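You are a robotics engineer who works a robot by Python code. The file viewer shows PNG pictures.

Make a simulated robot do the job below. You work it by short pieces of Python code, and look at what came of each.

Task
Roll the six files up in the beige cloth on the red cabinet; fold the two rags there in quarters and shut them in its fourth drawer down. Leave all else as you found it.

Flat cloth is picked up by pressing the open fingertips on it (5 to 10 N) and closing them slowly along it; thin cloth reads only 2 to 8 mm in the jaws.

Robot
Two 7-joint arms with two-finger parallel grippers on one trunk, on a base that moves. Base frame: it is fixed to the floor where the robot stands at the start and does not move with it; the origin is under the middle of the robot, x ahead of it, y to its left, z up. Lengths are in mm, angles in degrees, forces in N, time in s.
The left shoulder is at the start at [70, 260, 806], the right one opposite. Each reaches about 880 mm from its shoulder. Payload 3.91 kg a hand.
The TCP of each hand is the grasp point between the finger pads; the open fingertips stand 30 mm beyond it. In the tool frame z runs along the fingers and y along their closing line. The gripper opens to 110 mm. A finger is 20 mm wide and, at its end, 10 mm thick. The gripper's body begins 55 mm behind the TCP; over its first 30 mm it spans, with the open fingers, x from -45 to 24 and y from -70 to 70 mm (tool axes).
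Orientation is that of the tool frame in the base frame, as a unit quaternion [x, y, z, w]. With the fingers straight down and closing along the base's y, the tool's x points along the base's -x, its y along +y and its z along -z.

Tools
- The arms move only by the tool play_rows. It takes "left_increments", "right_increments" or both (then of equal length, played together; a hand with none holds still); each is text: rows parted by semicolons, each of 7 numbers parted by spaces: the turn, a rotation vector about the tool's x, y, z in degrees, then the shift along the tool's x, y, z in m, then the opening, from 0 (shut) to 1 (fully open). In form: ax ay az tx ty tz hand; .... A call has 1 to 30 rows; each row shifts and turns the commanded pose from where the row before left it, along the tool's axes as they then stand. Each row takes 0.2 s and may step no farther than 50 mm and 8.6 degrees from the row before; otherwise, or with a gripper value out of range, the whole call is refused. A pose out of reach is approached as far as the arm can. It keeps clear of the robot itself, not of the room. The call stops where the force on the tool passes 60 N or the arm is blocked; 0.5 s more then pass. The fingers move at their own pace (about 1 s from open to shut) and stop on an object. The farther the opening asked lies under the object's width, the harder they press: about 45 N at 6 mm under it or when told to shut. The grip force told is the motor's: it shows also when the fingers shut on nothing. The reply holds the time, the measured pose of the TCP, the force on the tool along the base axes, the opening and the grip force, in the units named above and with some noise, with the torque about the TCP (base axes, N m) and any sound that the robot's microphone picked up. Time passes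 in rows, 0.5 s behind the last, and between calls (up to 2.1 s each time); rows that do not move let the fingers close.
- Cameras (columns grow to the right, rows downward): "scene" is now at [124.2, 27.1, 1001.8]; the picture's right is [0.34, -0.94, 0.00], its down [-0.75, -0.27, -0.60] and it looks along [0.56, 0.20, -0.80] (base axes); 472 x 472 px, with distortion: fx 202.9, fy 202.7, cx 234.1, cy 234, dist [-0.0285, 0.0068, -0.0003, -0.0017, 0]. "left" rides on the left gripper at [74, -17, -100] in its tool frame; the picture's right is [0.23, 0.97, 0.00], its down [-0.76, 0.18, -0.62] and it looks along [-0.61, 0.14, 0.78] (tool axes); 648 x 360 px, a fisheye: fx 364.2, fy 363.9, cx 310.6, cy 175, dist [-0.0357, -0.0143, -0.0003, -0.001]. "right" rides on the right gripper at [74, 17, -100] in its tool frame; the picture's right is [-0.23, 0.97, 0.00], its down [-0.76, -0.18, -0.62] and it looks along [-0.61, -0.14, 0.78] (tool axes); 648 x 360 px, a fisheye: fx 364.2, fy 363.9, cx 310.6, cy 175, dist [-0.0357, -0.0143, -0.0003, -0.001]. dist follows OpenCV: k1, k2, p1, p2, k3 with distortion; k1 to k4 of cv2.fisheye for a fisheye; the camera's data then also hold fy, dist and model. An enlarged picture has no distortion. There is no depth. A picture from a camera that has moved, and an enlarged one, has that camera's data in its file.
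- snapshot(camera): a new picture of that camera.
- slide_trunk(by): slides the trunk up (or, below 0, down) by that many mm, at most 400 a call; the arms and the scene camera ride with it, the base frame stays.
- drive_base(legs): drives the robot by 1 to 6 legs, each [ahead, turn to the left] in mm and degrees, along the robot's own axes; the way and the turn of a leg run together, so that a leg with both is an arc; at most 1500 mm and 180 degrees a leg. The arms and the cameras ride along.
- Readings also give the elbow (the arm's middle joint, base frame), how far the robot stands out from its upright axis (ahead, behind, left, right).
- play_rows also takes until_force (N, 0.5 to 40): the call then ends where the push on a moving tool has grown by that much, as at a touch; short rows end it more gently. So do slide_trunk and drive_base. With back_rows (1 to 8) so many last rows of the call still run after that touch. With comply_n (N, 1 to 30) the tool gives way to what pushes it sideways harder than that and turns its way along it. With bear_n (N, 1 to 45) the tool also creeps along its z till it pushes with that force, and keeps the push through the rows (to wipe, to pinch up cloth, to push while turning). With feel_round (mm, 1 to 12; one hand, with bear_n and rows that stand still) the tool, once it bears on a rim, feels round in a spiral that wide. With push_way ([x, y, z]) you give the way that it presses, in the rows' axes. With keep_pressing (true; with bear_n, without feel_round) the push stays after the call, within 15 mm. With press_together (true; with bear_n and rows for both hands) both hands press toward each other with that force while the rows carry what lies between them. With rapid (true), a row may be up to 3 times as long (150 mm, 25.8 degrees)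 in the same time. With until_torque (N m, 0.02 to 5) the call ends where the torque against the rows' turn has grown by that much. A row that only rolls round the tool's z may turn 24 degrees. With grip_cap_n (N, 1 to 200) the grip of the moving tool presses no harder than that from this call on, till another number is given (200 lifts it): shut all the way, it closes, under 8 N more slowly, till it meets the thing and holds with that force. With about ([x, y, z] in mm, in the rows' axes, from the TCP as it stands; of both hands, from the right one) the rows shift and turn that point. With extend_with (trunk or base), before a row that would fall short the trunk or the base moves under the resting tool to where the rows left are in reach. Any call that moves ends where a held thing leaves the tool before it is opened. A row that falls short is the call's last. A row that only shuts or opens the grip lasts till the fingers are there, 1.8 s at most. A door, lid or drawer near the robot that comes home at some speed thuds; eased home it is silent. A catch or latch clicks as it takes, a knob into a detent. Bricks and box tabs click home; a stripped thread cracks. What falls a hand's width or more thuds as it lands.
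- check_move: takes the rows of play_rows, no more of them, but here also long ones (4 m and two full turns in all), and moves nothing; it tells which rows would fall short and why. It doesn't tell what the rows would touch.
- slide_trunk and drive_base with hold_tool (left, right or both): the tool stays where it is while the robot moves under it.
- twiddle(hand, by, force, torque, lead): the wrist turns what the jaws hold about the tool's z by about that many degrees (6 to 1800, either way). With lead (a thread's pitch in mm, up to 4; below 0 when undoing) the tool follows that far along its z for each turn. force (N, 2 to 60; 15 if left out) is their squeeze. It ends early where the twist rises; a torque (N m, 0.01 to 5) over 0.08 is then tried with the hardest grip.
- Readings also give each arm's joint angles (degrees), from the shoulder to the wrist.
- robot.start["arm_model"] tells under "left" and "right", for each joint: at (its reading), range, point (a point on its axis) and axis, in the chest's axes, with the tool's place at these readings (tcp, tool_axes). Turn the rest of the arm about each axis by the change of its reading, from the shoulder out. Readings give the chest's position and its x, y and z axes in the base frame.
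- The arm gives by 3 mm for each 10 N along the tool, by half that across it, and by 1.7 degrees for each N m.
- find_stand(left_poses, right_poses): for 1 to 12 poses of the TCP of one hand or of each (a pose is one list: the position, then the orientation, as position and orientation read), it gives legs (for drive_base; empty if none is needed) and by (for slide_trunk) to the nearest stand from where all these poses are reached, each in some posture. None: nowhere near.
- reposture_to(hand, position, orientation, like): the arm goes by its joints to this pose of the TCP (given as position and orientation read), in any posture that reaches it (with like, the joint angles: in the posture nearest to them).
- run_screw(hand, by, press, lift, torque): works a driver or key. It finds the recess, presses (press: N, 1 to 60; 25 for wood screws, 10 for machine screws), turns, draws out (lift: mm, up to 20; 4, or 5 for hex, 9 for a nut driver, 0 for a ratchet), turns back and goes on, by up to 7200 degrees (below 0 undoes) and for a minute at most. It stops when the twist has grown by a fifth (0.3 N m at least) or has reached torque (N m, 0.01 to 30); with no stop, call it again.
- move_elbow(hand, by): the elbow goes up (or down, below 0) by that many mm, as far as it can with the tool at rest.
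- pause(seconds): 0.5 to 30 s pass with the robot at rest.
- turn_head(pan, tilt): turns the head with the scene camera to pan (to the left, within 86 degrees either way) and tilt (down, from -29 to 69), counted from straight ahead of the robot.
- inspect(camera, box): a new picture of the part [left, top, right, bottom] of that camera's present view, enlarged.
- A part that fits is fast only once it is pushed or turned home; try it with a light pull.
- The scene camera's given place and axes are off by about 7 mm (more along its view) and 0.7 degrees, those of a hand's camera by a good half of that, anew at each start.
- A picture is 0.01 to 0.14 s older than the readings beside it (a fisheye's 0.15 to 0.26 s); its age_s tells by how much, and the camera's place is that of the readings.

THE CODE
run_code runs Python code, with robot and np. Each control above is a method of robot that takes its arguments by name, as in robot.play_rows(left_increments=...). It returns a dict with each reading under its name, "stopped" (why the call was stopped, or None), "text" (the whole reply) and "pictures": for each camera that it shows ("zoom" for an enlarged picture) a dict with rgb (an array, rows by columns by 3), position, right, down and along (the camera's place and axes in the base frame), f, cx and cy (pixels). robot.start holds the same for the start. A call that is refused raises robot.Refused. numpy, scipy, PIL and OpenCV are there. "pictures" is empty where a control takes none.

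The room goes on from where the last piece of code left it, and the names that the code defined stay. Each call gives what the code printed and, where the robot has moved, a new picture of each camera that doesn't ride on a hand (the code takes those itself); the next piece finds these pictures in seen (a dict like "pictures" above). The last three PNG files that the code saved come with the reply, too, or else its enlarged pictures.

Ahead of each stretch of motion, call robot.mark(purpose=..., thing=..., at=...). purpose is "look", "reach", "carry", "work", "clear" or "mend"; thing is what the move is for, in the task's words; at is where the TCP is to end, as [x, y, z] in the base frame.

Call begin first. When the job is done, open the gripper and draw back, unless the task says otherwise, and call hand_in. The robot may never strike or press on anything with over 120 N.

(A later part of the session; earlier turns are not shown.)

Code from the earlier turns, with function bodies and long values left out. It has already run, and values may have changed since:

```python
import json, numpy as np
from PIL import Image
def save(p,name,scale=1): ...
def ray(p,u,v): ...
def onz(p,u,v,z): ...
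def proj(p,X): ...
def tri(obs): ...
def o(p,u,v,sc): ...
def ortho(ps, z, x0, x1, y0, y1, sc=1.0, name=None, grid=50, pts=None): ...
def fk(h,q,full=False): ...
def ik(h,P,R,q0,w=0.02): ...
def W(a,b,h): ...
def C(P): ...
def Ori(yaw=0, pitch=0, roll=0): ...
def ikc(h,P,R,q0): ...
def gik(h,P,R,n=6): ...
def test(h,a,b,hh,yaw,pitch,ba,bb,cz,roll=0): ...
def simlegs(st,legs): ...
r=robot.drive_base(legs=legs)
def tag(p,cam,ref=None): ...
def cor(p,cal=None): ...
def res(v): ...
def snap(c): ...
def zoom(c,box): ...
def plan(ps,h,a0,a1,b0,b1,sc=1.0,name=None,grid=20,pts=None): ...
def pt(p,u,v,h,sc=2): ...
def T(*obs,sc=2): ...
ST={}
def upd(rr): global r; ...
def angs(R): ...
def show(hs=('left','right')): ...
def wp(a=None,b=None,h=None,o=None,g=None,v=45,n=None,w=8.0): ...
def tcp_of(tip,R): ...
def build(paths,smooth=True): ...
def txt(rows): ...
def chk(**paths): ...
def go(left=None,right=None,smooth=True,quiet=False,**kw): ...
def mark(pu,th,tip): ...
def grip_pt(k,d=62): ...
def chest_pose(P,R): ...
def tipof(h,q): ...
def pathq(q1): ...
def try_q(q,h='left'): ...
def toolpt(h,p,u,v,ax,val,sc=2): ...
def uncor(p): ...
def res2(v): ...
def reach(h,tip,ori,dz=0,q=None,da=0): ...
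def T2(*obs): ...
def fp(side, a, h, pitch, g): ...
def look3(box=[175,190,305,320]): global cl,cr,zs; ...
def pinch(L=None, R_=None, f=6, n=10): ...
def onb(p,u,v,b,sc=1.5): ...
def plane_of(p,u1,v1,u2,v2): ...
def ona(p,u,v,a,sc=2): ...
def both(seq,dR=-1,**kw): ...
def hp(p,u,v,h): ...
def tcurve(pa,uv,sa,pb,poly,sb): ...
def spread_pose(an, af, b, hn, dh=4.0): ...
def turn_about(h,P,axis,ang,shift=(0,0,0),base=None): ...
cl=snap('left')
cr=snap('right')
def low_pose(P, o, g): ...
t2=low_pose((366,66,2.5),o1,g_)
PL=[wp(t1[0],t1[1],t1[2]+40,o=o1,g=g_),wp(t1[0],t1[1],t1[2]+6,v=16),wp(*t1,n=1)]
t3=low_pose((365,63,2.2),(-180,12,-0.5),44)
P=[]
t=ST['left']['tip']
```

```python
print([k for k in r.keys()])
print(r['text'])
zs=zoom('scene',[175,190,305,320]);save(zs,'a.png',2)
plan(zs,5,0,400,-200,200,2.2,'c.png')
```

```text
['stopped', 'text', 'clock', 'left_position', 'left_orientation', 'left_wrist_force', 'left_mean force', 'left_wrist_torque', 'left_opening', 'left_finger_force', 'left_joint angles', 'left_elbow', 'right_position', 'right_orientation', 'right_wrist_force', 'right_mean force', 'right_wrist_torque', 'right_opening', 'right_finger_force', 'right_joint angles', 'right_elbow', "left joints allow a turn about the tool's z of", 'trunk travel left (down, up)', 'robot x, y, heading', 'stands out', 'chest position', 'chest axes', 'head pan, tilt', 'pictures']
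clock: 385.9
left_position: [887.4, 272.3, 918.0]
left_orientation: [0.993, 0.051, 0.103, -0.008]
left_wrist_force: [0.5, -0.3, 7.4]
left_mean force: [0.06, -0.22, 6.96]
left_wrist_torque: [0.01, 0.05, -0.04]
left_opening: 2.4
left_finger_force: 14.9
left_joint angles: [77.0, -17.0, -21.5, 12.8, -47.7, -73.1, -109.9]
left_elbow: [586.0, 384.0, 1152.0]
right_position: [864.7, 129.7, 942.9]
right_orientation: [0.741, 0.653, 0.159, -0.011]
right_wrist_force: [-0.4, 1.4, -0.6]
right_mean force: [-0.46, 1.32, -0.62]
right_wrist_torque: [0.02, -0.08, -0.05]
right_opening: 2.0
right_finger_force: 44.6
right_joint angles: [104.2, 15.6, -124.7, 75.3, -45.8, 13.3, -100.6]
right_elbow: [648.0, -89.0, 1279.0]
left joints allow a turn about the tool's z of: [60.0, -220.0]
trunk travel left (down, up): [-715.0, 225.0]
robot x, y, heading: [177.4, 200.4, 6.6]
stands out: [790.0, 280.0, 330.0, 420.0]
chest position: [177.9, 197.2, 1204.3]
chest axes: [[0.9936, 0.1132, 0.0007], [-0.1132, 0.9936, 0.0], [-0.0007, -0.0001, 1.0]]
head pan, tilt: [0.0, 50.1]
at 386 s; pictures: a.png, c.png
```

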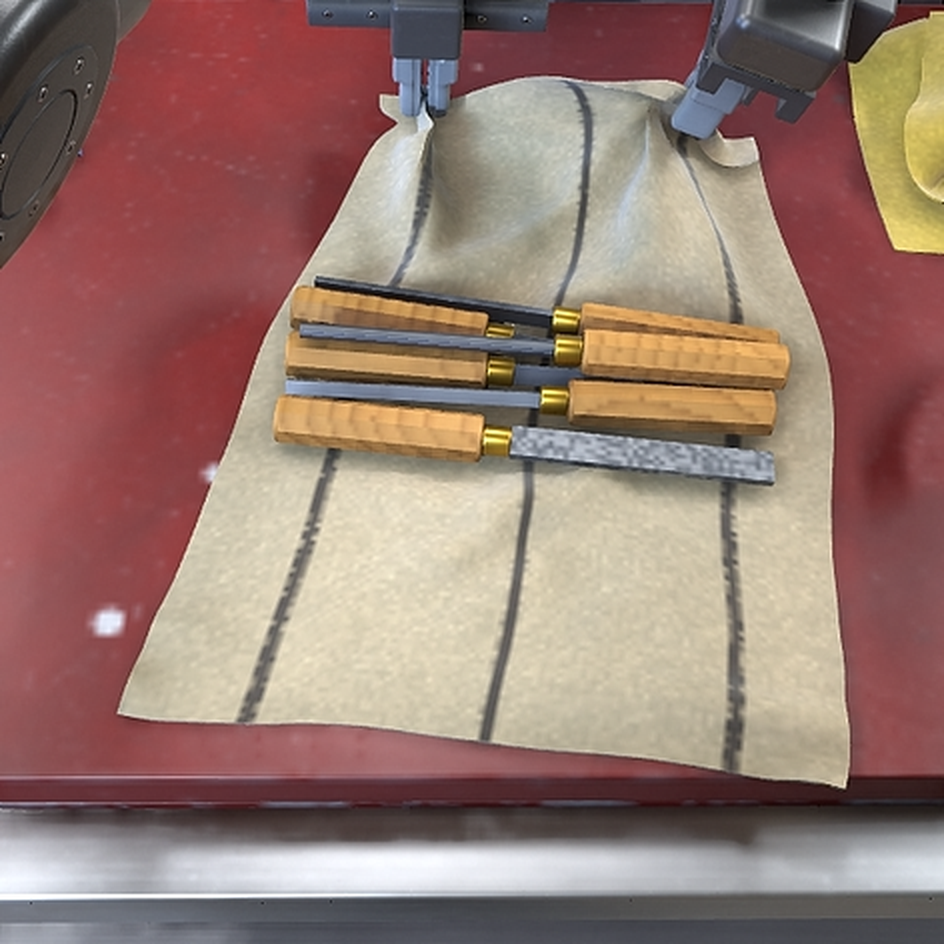

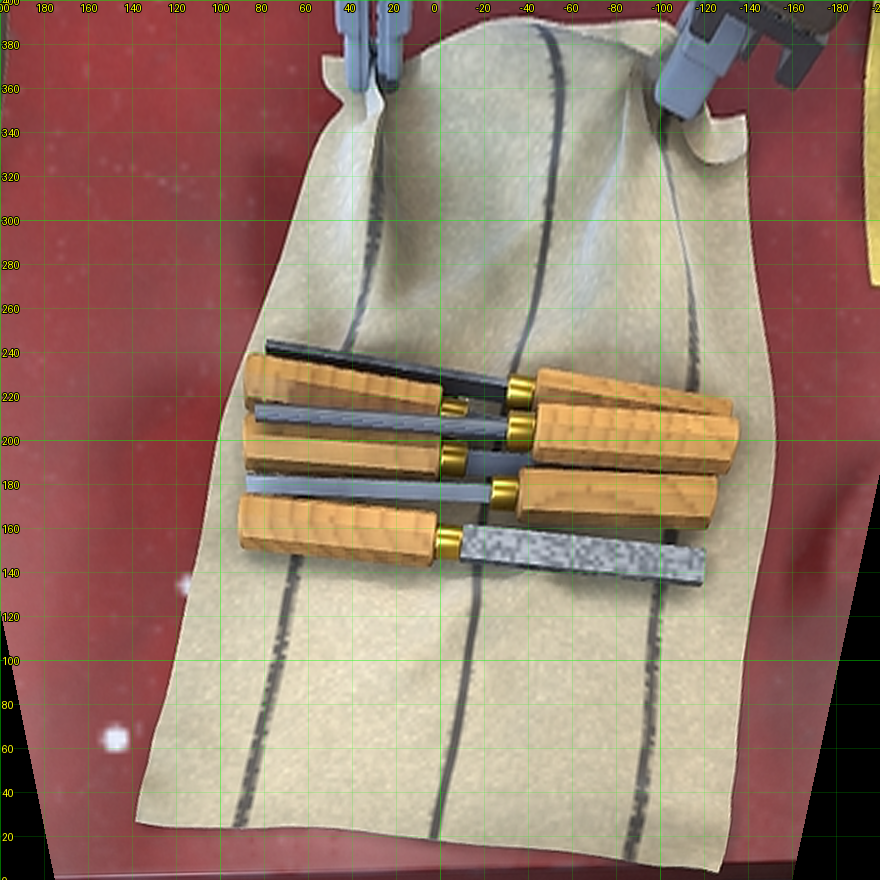

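```python
Lp=[wp(345,36,48,o=(-180,16),v=25),wp(280,48,80,o=(-180,20),v=25)]
Rp=[wp(315,-103,58,o=(-100,16,12),v=25),wp(265,-100,80,o=(-98,20,12),v=25)]
chk(left=Lp,right=Rp)
Lp2=Lp+[wp(190,56,66,o=(-180,30),v=25),wp(135,60,26,o=(-180,35),v=20)]
Rp2=Rp+[wp(190,-97,64,o=(-96,30,12),v=25),wp(142,-95,24,o=(-94,35,12),v=20)]
chk(left=Lp2,right=Rp2)
```

```text
{'left': 6, 'right': 6}
every row is in reach
{'left': 14, 'right': 14}
every row is in reach
at 386 s; pictures: scene
```

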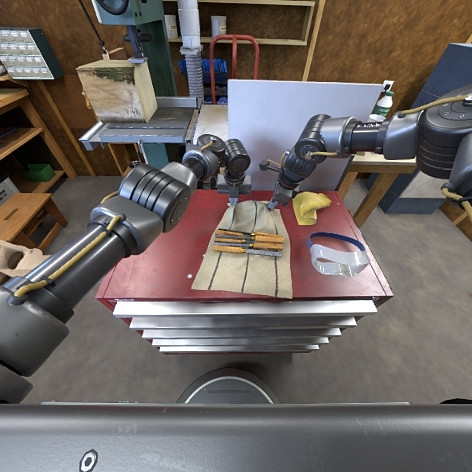

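```python
mark('work','beige cloth: fold the far flap over the files',(135,60,26))
go(left=Lp,right=Rp,grip_cap_n=200)
print(r['left_elbow'],r['right_elbow'])
look3([150,150,330,330])
```

```text
left tip [278.2  48.5  76.7] ypr [-179.9   19.8   -0.1] open 2.4 grip 14.9 F [ 0.  -4.4  1.1] q [ 96   1 -92  76 -84 -12 -16]
right tip [264.3 -98.9  80.2] ypr [-97.7  19.7  12.1] open 2.0 grip 45.2 F [-0.2  4.4 -1.2] q [ 113   23 -122  102  -48   -1  -90]
t 388.1 stopped None ["left joints allow a turn about the tool's z of: [180.0, -180.0]", "right joints allow a turn about the tool's z of: [270.0, -90.0]"]
[596.0, 482.0, 1245.0] [627.0, -135.0, 1330.0]
at 388 s; pictures: scene, a.png, b.png
```

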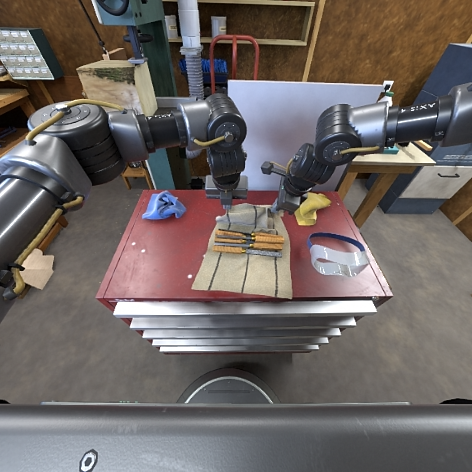

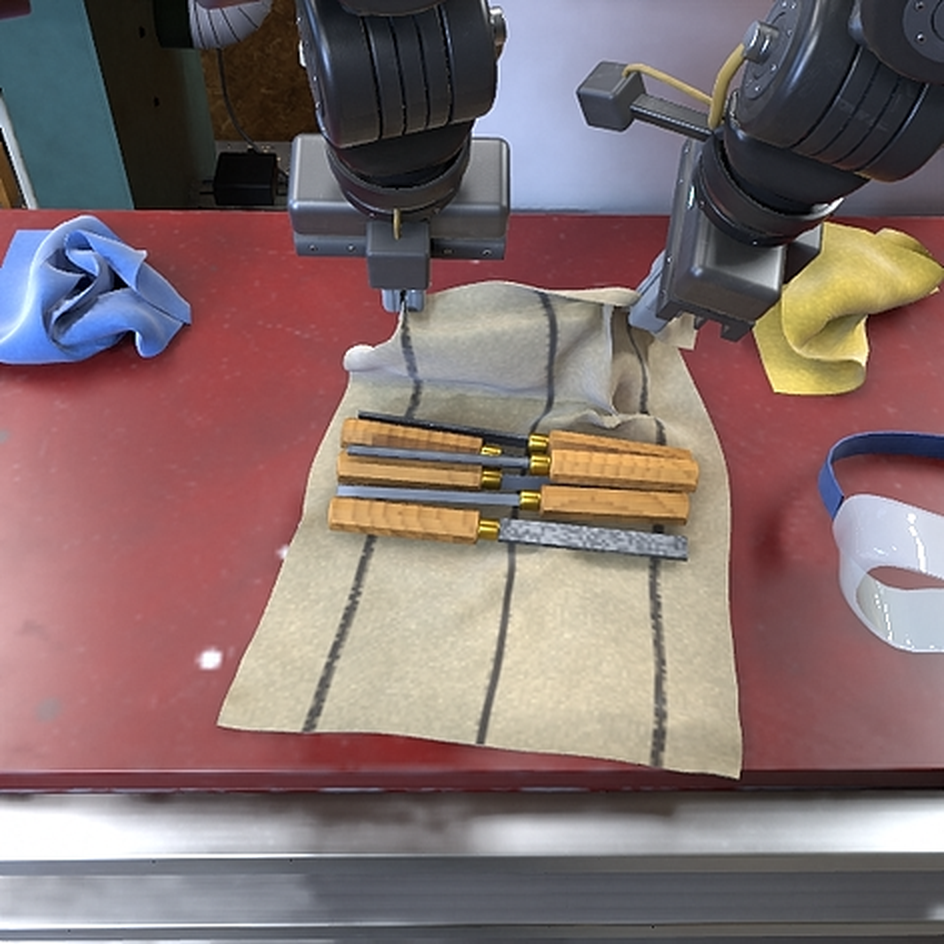

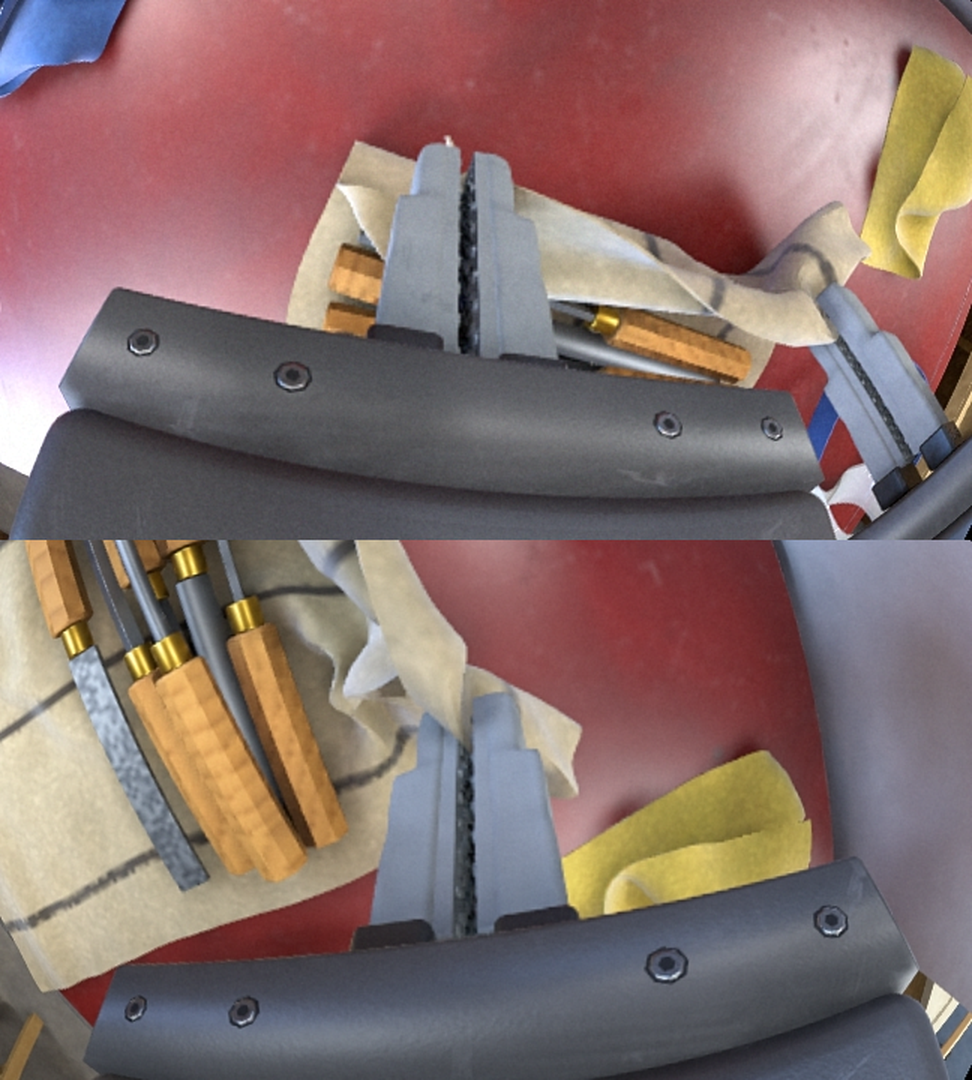

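```python
Lp=[wp(195,57,70,o=(-180,30),v=25),wp(150,60,40,o=(-180,36),v=18)]
Rp=[wp(190,-89,66,o=(-96,30,12),v=25),wp(150,-86,38,o=(-94,36,12),v=18)]
go(left=Lp,right=Rp)
look3([160,180,320,340])
```

```text
left tip [153.   60.6  40.2] ypr [-179.9   35.9   -0. ] open 2.4 grip 15.3 F [ 0.1 -0.9  0.5] q [ 110   -9 -121  120  -73  -28   38]
right tip [151.1 -85.7  37.2] ypr [-94.2  36.   11.9] open 2.0 grip 45.1 F [-0.8  1.3  0. ] q [ 110   12 -128  134  -58  -44  -56]
t 390.7 stopped None ["left joints allow a turn about the tool's z of: [210.0, -130.0]", "right joints allow a turn about the tool's z of: [230.0, -110.0]"]
at 391 s; pictures: scene, a.png, b.png
```

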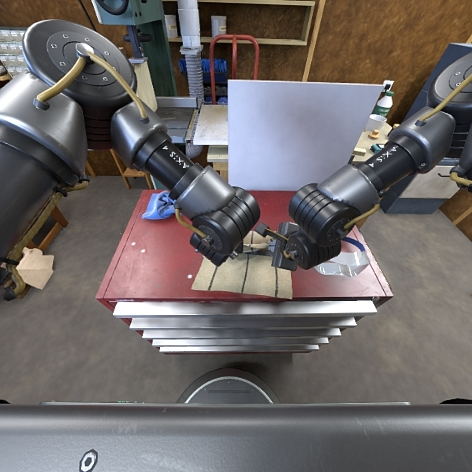

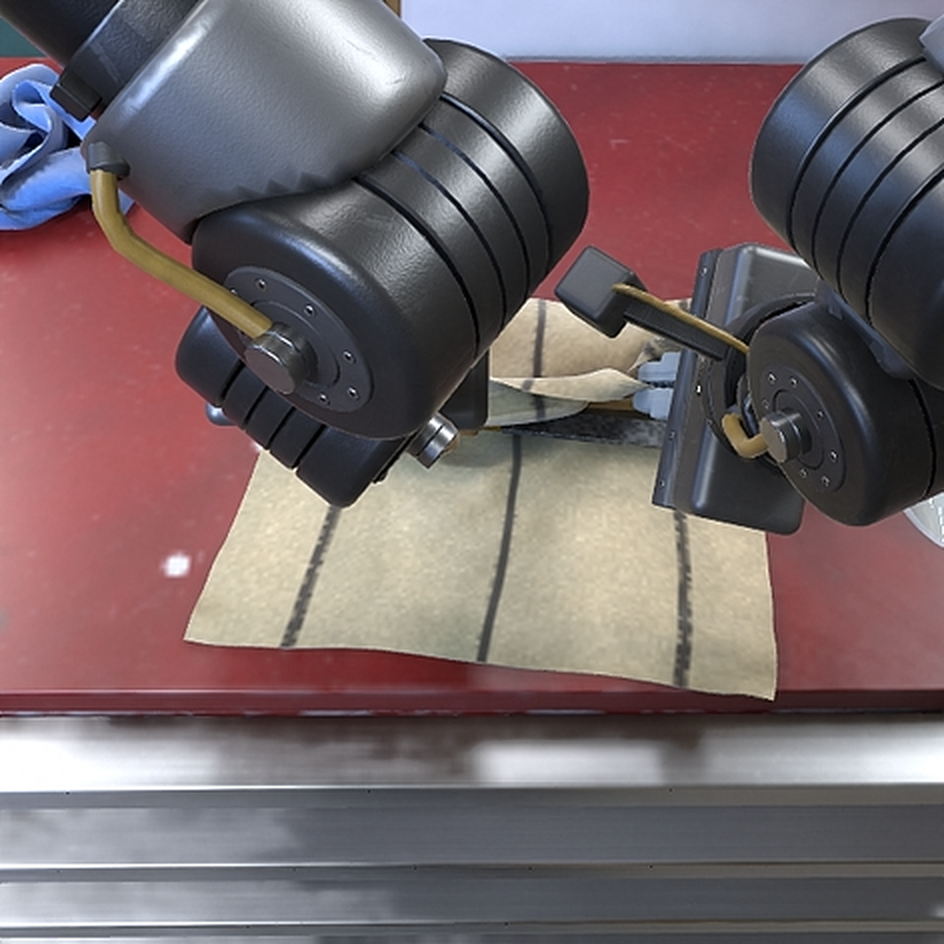

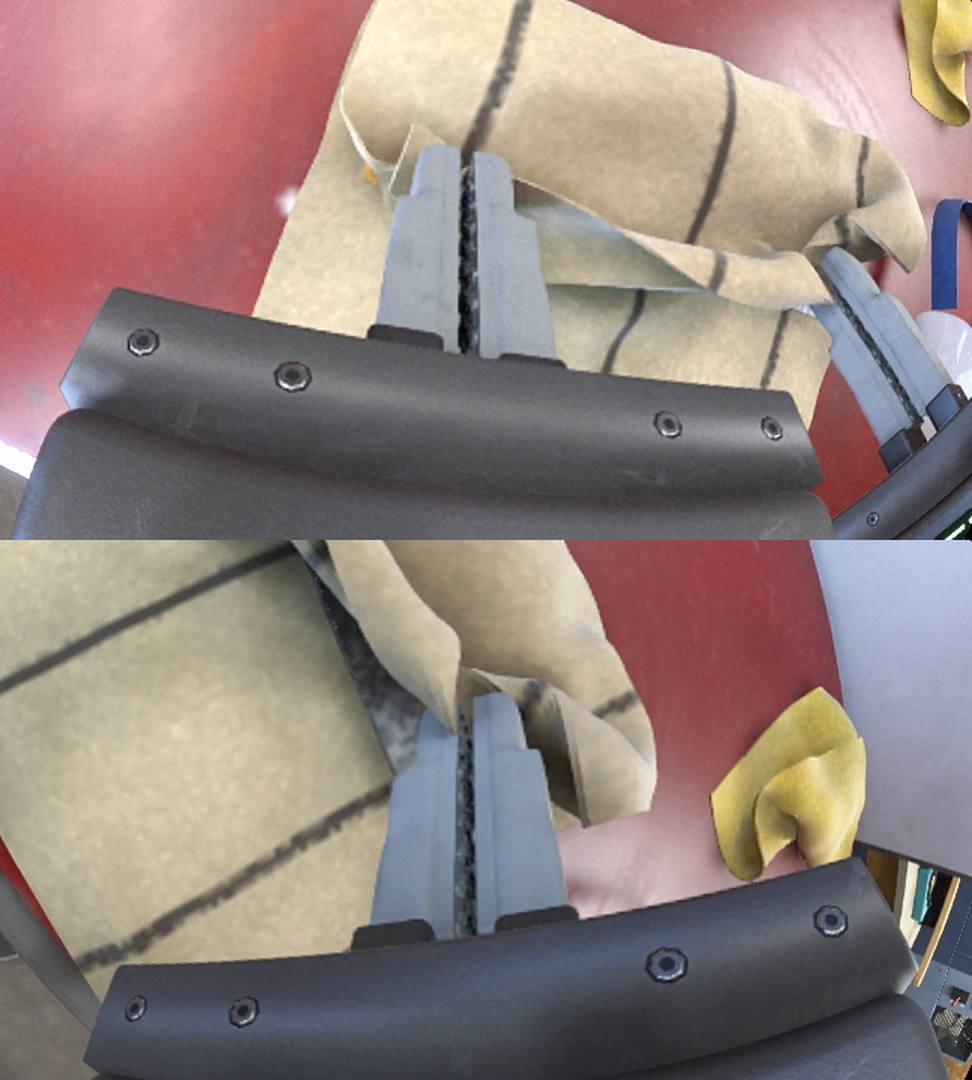

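```python
A=plan(cl,20,60,320,-200,160,2.4,'a.png');B=plan(cr,20,60,320,-200,160,2.4,'b.png')
A=np.array(Image.open('a.png'));B=np.array(Image.open('b.png'));Image.fromarray(np.vstack([A,B])).save('a.png')
z1=zoom('left',[180,0,540,240]);z2=zoom('right',[160,0,480,240])
save(z1,'b.png',1.6);save(z2,'c.png',1.6)
```

```text
at 391 s; pictures: a.png, b.png, c.png
```

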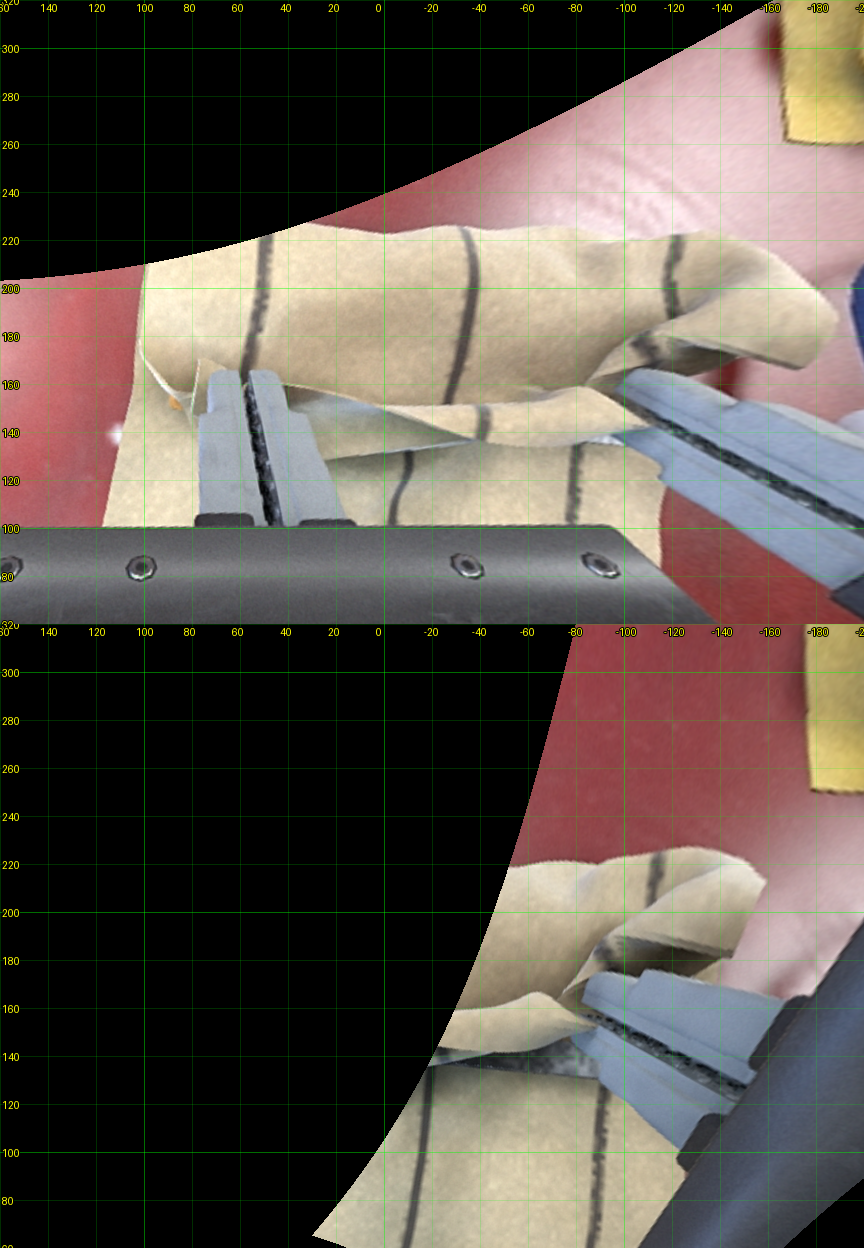

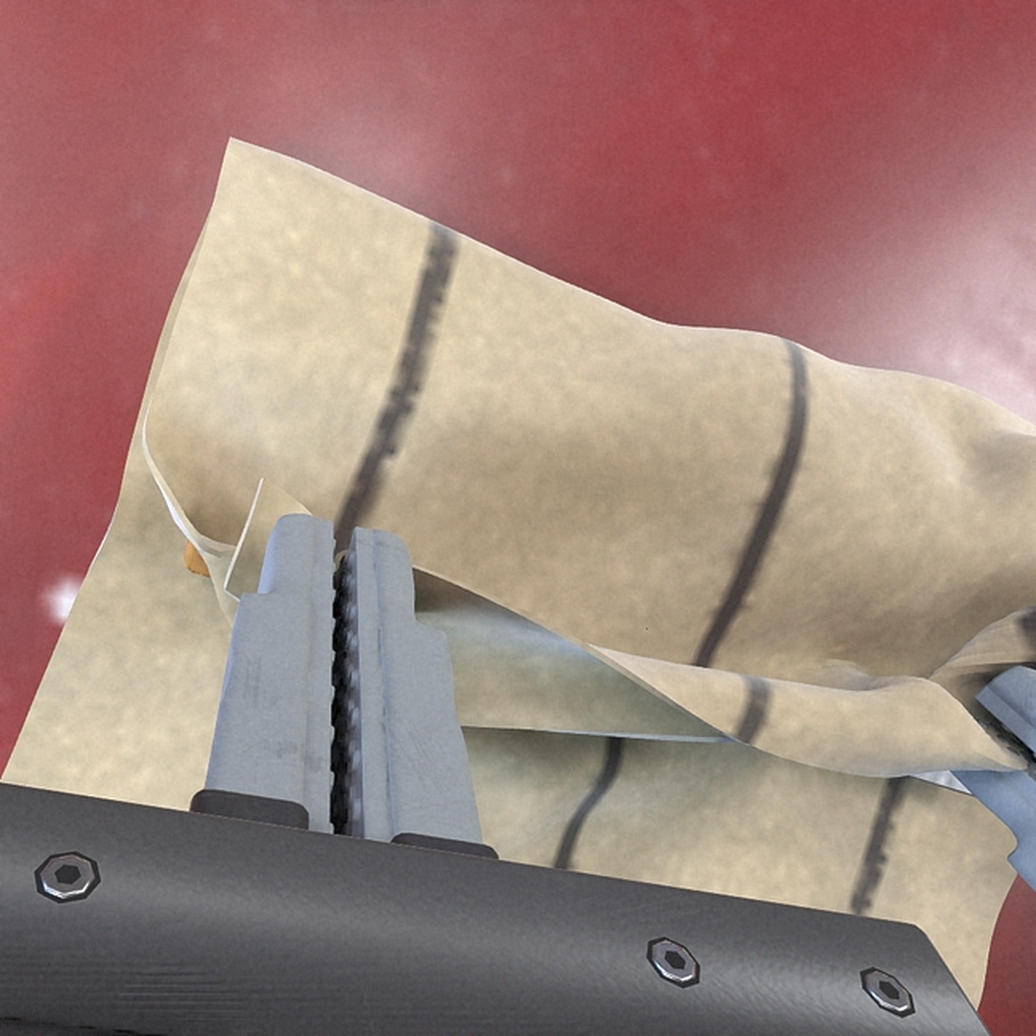

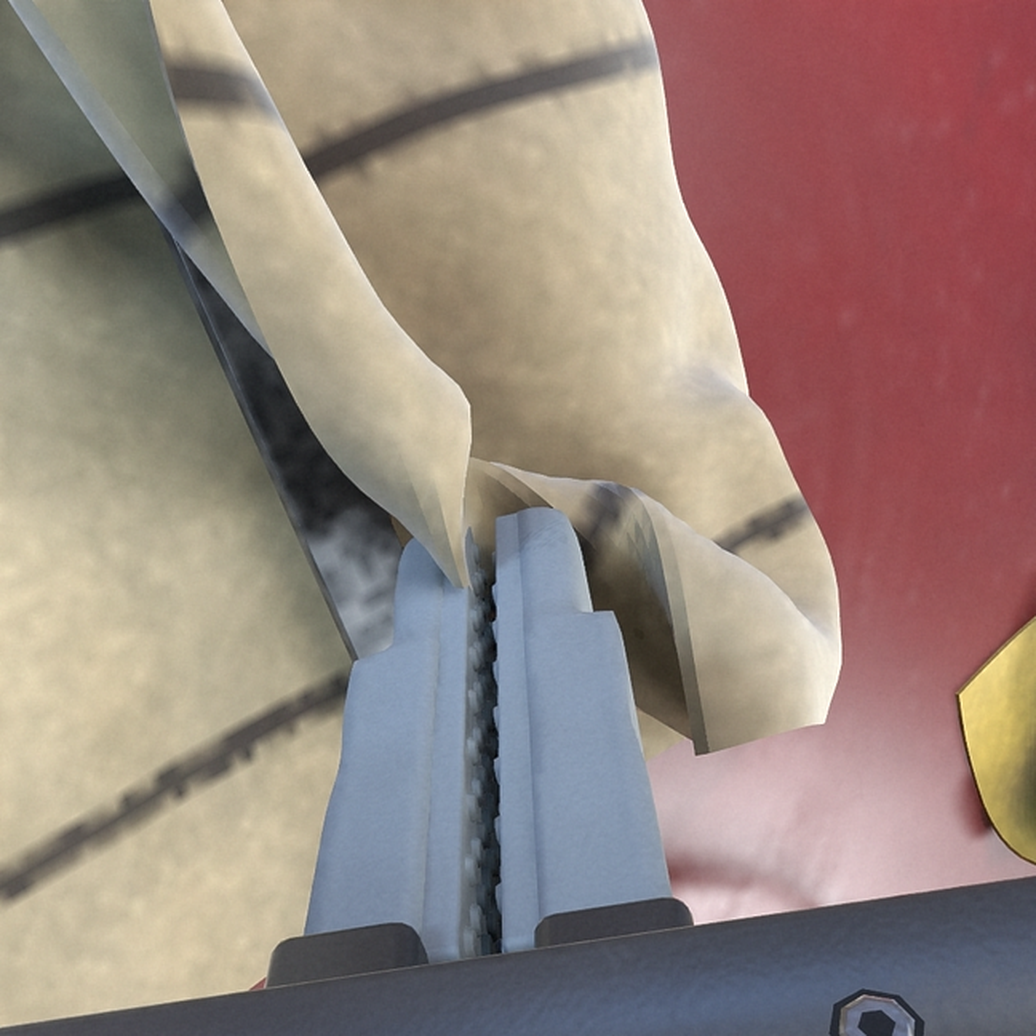

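```python
Lp=[wp(138,60,30,o=(-180,38),v=10),wp(130,60,16,o=(-180,40),v=10)]
Rp=[wp(130,-86,27,o=(-94,38,12),v=10),wp(120,-86,15,o=(-94,40,12),v=10)]
go(left=Lp,right=Rp)
look3([160,180,320,340])
```

```text
left tip [129.6  59.8  16.3] ypr [179.9  39.8  -0.4] open 2.4 grip 14.7 F [ 0.5 -1.7  0.9] q [ 110  -17 -127  124  -74  -33   53]
right tip [120.7 -86.7  14.8] ypr [-94.   40.3  11.7] open 2.0 grip 45.1 F [-0.3  1.7 -0.1] q [ 109   -3 -138  140  -69  -56  -28]
t 392.2 stopped None ["left joints allow a turn about the tool's z of: [170.0, -120.0]", "right joints allow a turn about the tool's z of: [200.0, -140.0]"]
at 392 s; pictures: scene, a.png, b.png
```

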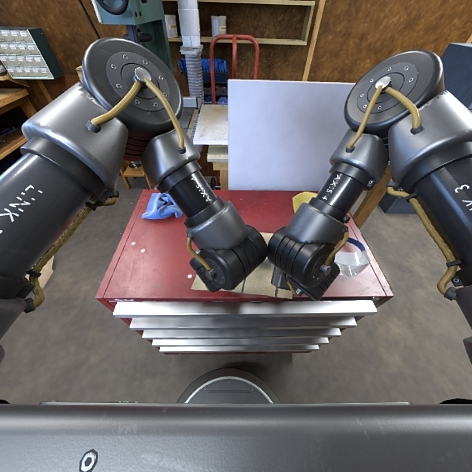

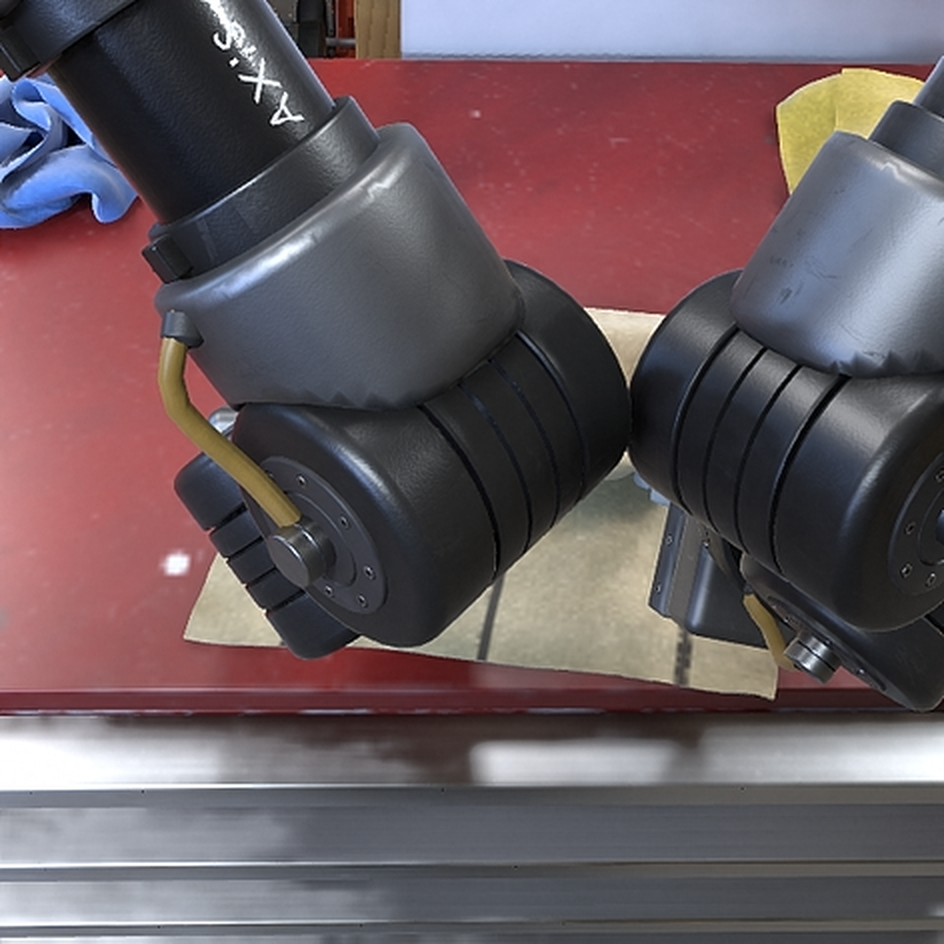

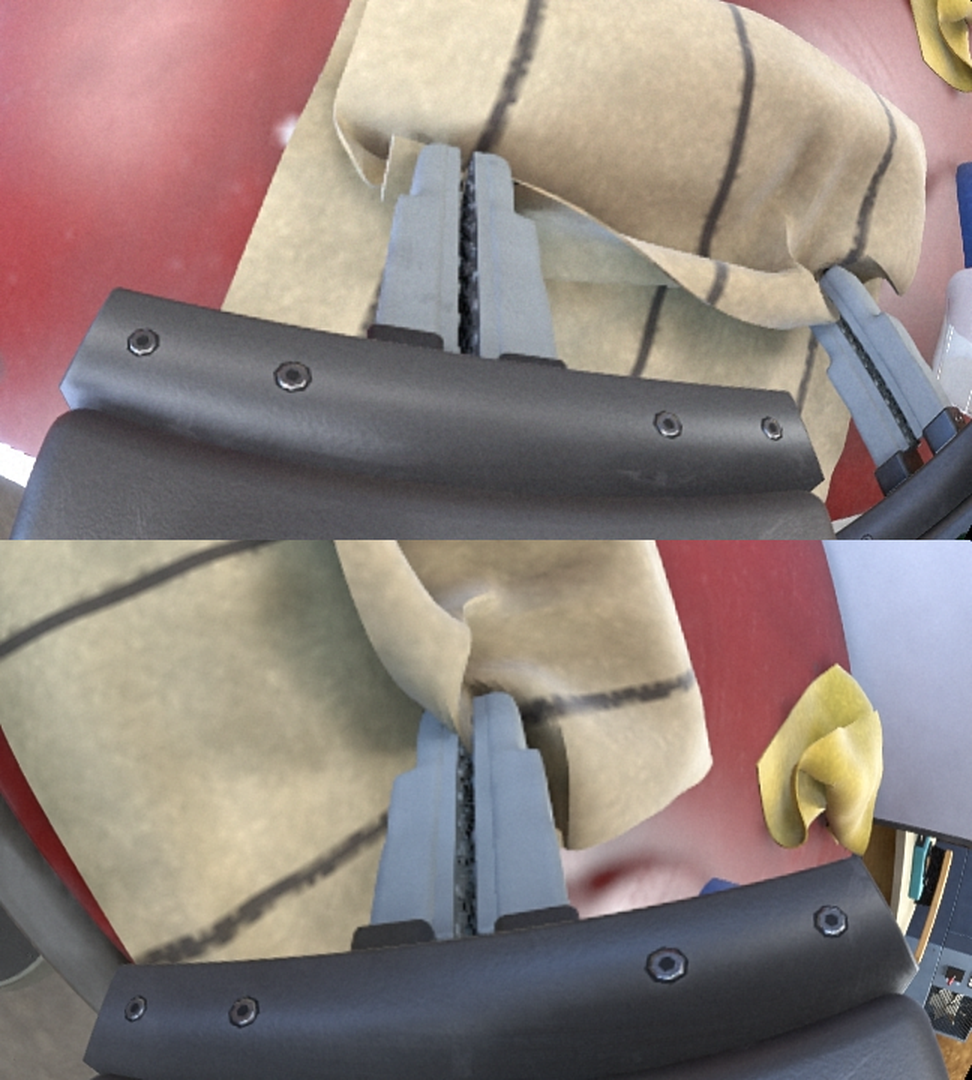

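```python
mark('clear','beige cloth: let go of the flap',(95,70,60))
go(left=[wp(g=24,n=3),wp(112,61,34,g=26,v=12)],right=[wp(g=16,n=3),wp(98,-91,36,g=18,v=12)],quiet=True)
mark('reach','beige cloth: foot of the wrapped files',(100,60,60))
Lp=[wp(108,75,70,o=(-140,22),g=22),wp(105,66,66,o=(-92,8),g=20)]
Rp=[wp(105,-110,75,o=(180,22,6),g=20),wp(100,-90,66,o=(88,8),g=20)]
chk(left=Lp,right=Rp)
go(left=Lp,right=Rp)
look3([170,190,310,330])
```

```text
{'left': 23, 'right': 23}
every row is in reach
left tip [105.2  66.7  66.2] ypr [-91.8   8.    0.3] open 20.4 grip 0.1 F [ 0.1 -0.3  0.1] q [ 115    2 -114  114  -62    6  108]
right tip [100.4 -90.8  66.3] ypr [87.8  7.7  0.2] open 18.6 grip 0.1 F [-0.5  0.5 -0.4] q [ 121   12 -125  125  -54    3  110]
t 401.7 stopped None ["left joints allow a turn about the tool's z of: [290.0, -60.0]", "right joints allow a turn about the tool's z of: [60.0, -280.0]"]
at 402 s; pictures: scene, a.png, b.png
```

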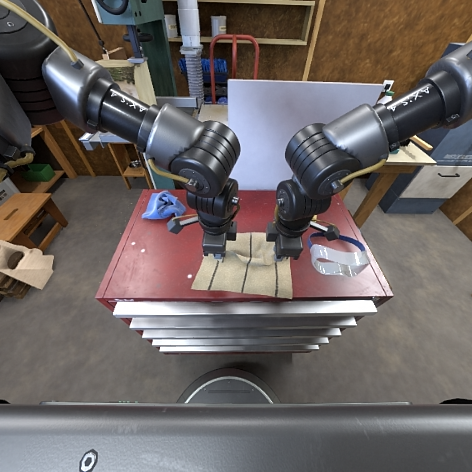

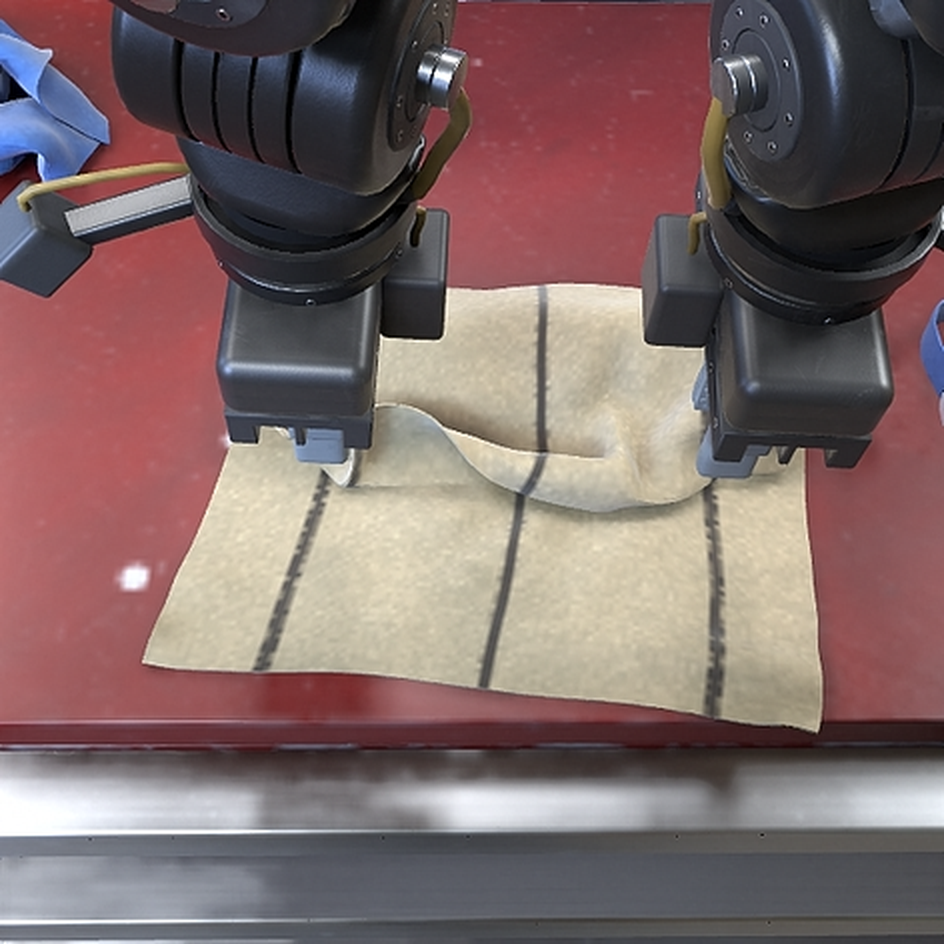

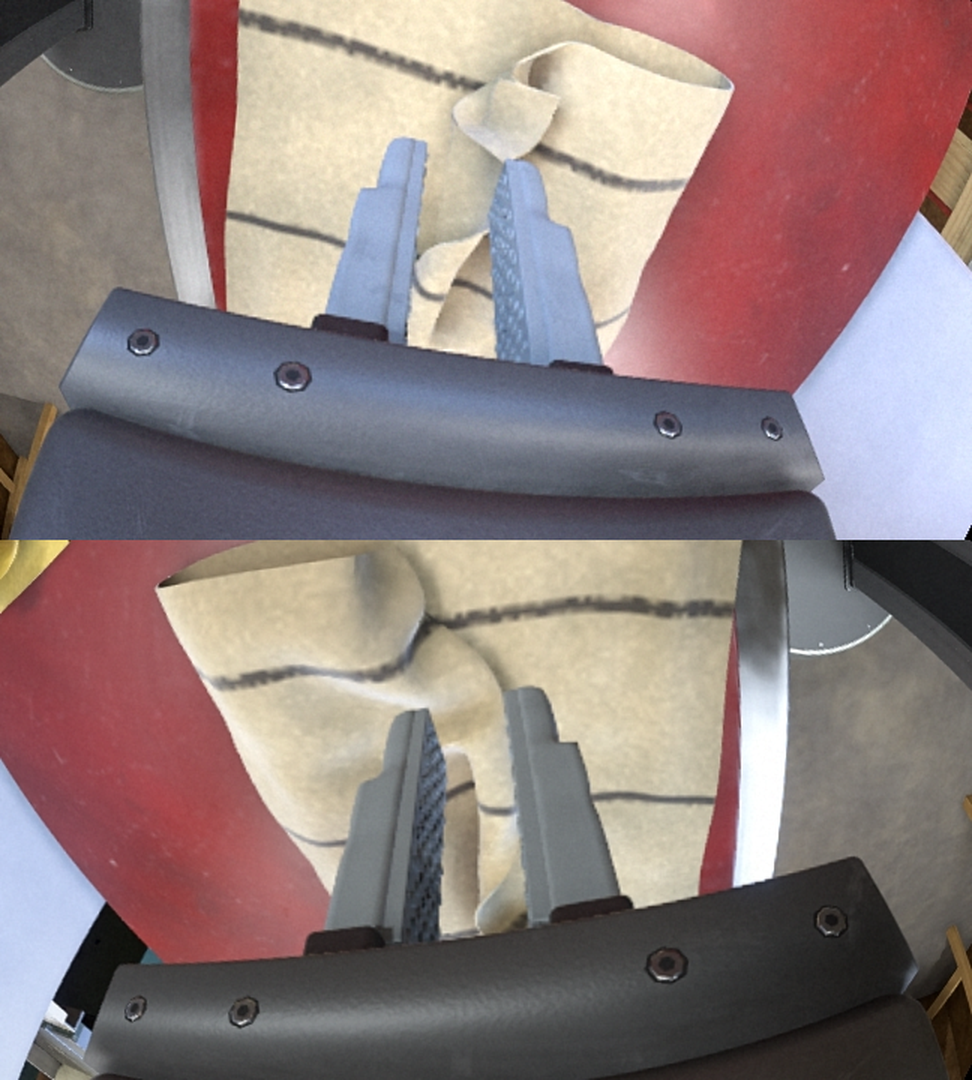

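```python
zs=zoom('scene',[195,215,300,305]);save(zs,'a.png',2)
plan(cl,10,40,280,-60,150,3.6,'b.png');plan(cr,10,40,280,-180,30,3.6,'c.png')
A=np.array(Image.open('b.png'));B=np.array(Image.open('c.png'));Image.fromarray(np.hstack([A,B])).save('b.png')
z1=zoom('left',[250,0,510,200]);z2=zoom('right',[90,0,390,220])
Image.fromarray(np.hstack([z1['rgb'],z2['rgb']])).save('c.png')
```

```text
at 402 s; pictures: a.png, b.png, c.png
```

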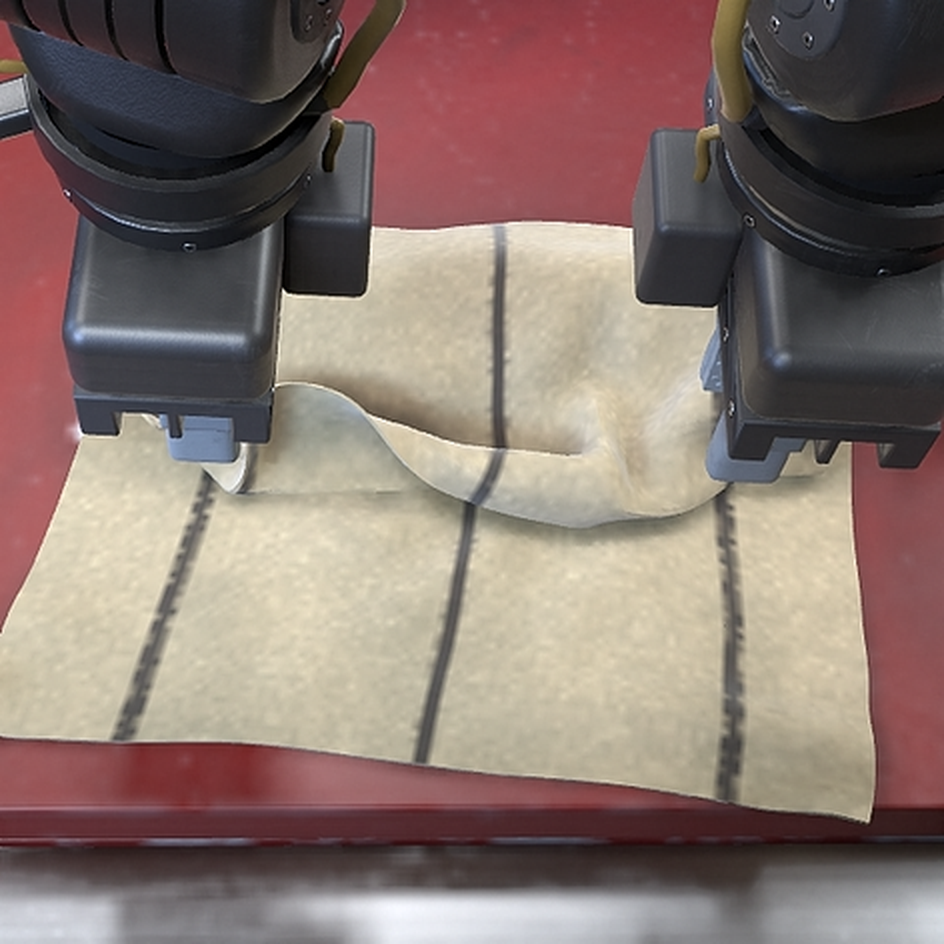

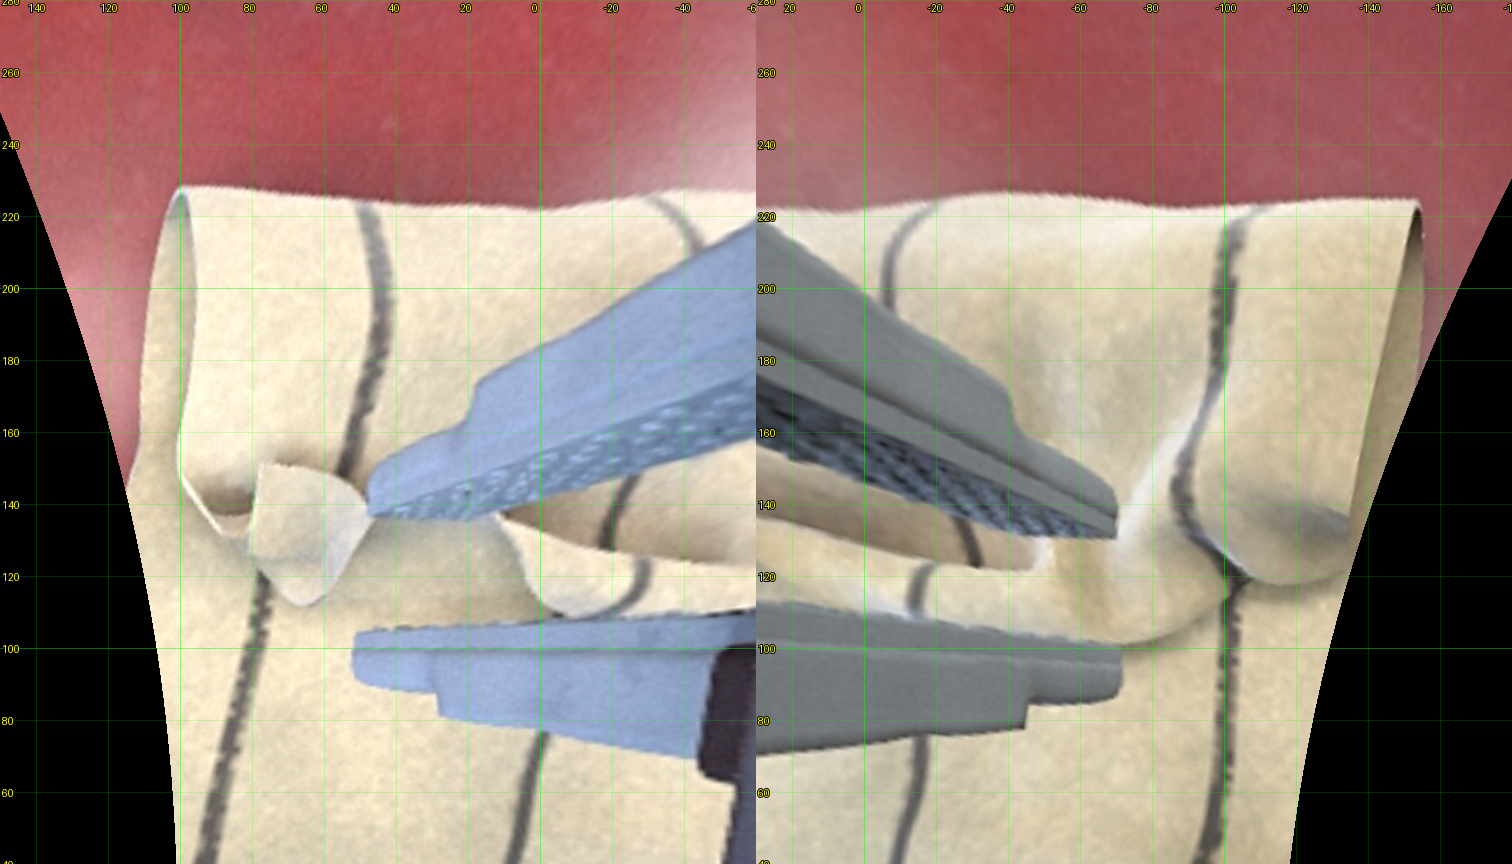

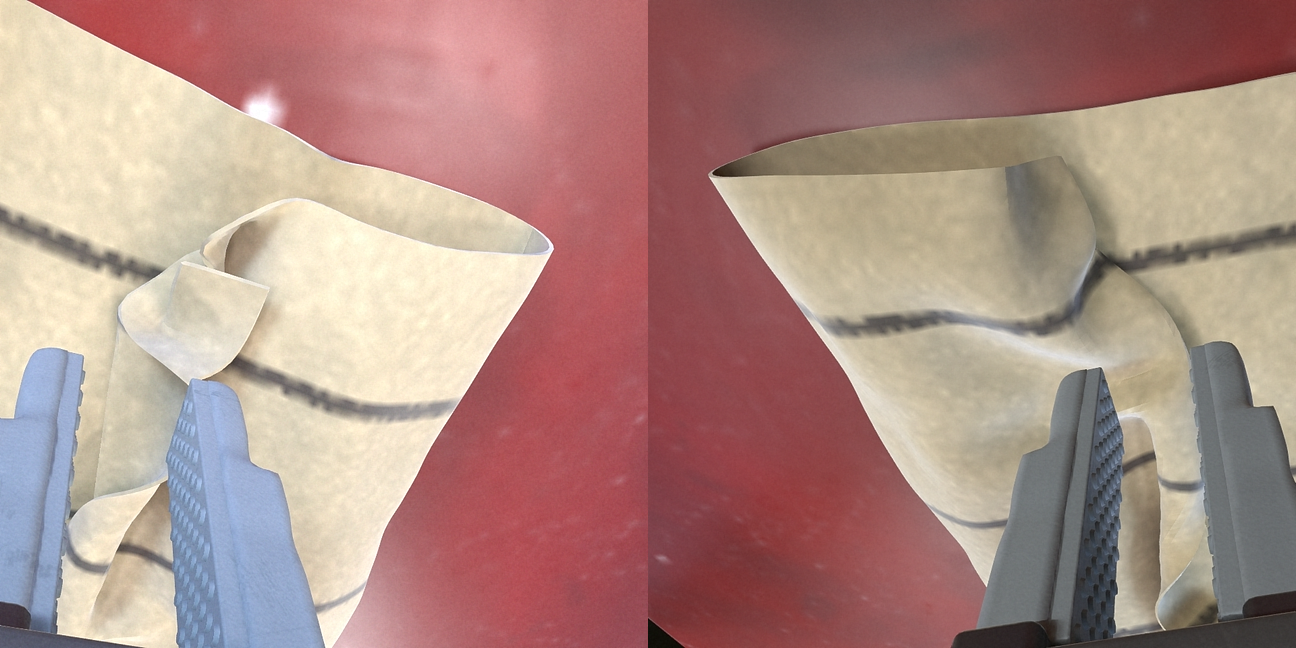

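```python
def sp(hand,an,af,b,hn,dh=4.0,yaw=0,**kw):
    P,p,g=spread_pose(an,af,b,hn,dh)
    return wp(*P,o=((-90 if hand=='left' else 90)+yaw,p),g=g,**kw)
mark('work','beige cloth: snug the first turn round the files',(140,48,6))
go(left=[sp('left',84,122,48,22,yaw=-2,v=22),sp('left',84,122,48,5,yaw=-2,v=9)],right=[sp('right',80,122,-84,22,yaw=-2,v=22),sp('right',80,122,-84,5,yaw=-2,v=9)])
go(left=[wp(n=4)],right=[wp(n=4)],bear_n=6)
look3([195,215,300,305])
```

```text
left tip [103.4  47.1   7.7] ypr [-91.8   8.1  -0.2] open 17.6 grip 0.1 F [-0.  -0.3  0.2] q [ 108   -3 -118  111  -60    0  108]
right tip [100.2 -83.2   8. ] ypr [87.8  7.2  0.1] open 21.6 grip 0.1 F [-0.5  0.5 -0.5] q [ 113   10 -127  122  -53   -4  109]
t 403.6 stopped None ["left joints allow a turn about the tool's z of: [290.0, -60.0]", "right joints allow a turn about the tool's z of: [60.0, -280.0]"]
left tip [103.4  47.1   4.3] ypr [-91.8   8.1  -0.2] open 17.4 grip 0.0 F [ 0.9 -0.5  4.6] q [ 108   -3 -118  110  -60   -1  108]
right tip [100.6 -82.7   4. ] ypr [87.8  7.2  0.1] open 21.6 grip 0.1 F [-0.5 -0.1  8. ] q [ 112    9 -127  122  -53   -4  108]
t 404.6 stopped None ["left joints allow a turn about the tool's z of: [290.0, -70.0]", "right joints allow a turn about the tool's z of: [60.0, -280.0]"]
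at 405 s; pictures: scene, a.png, b.png
```

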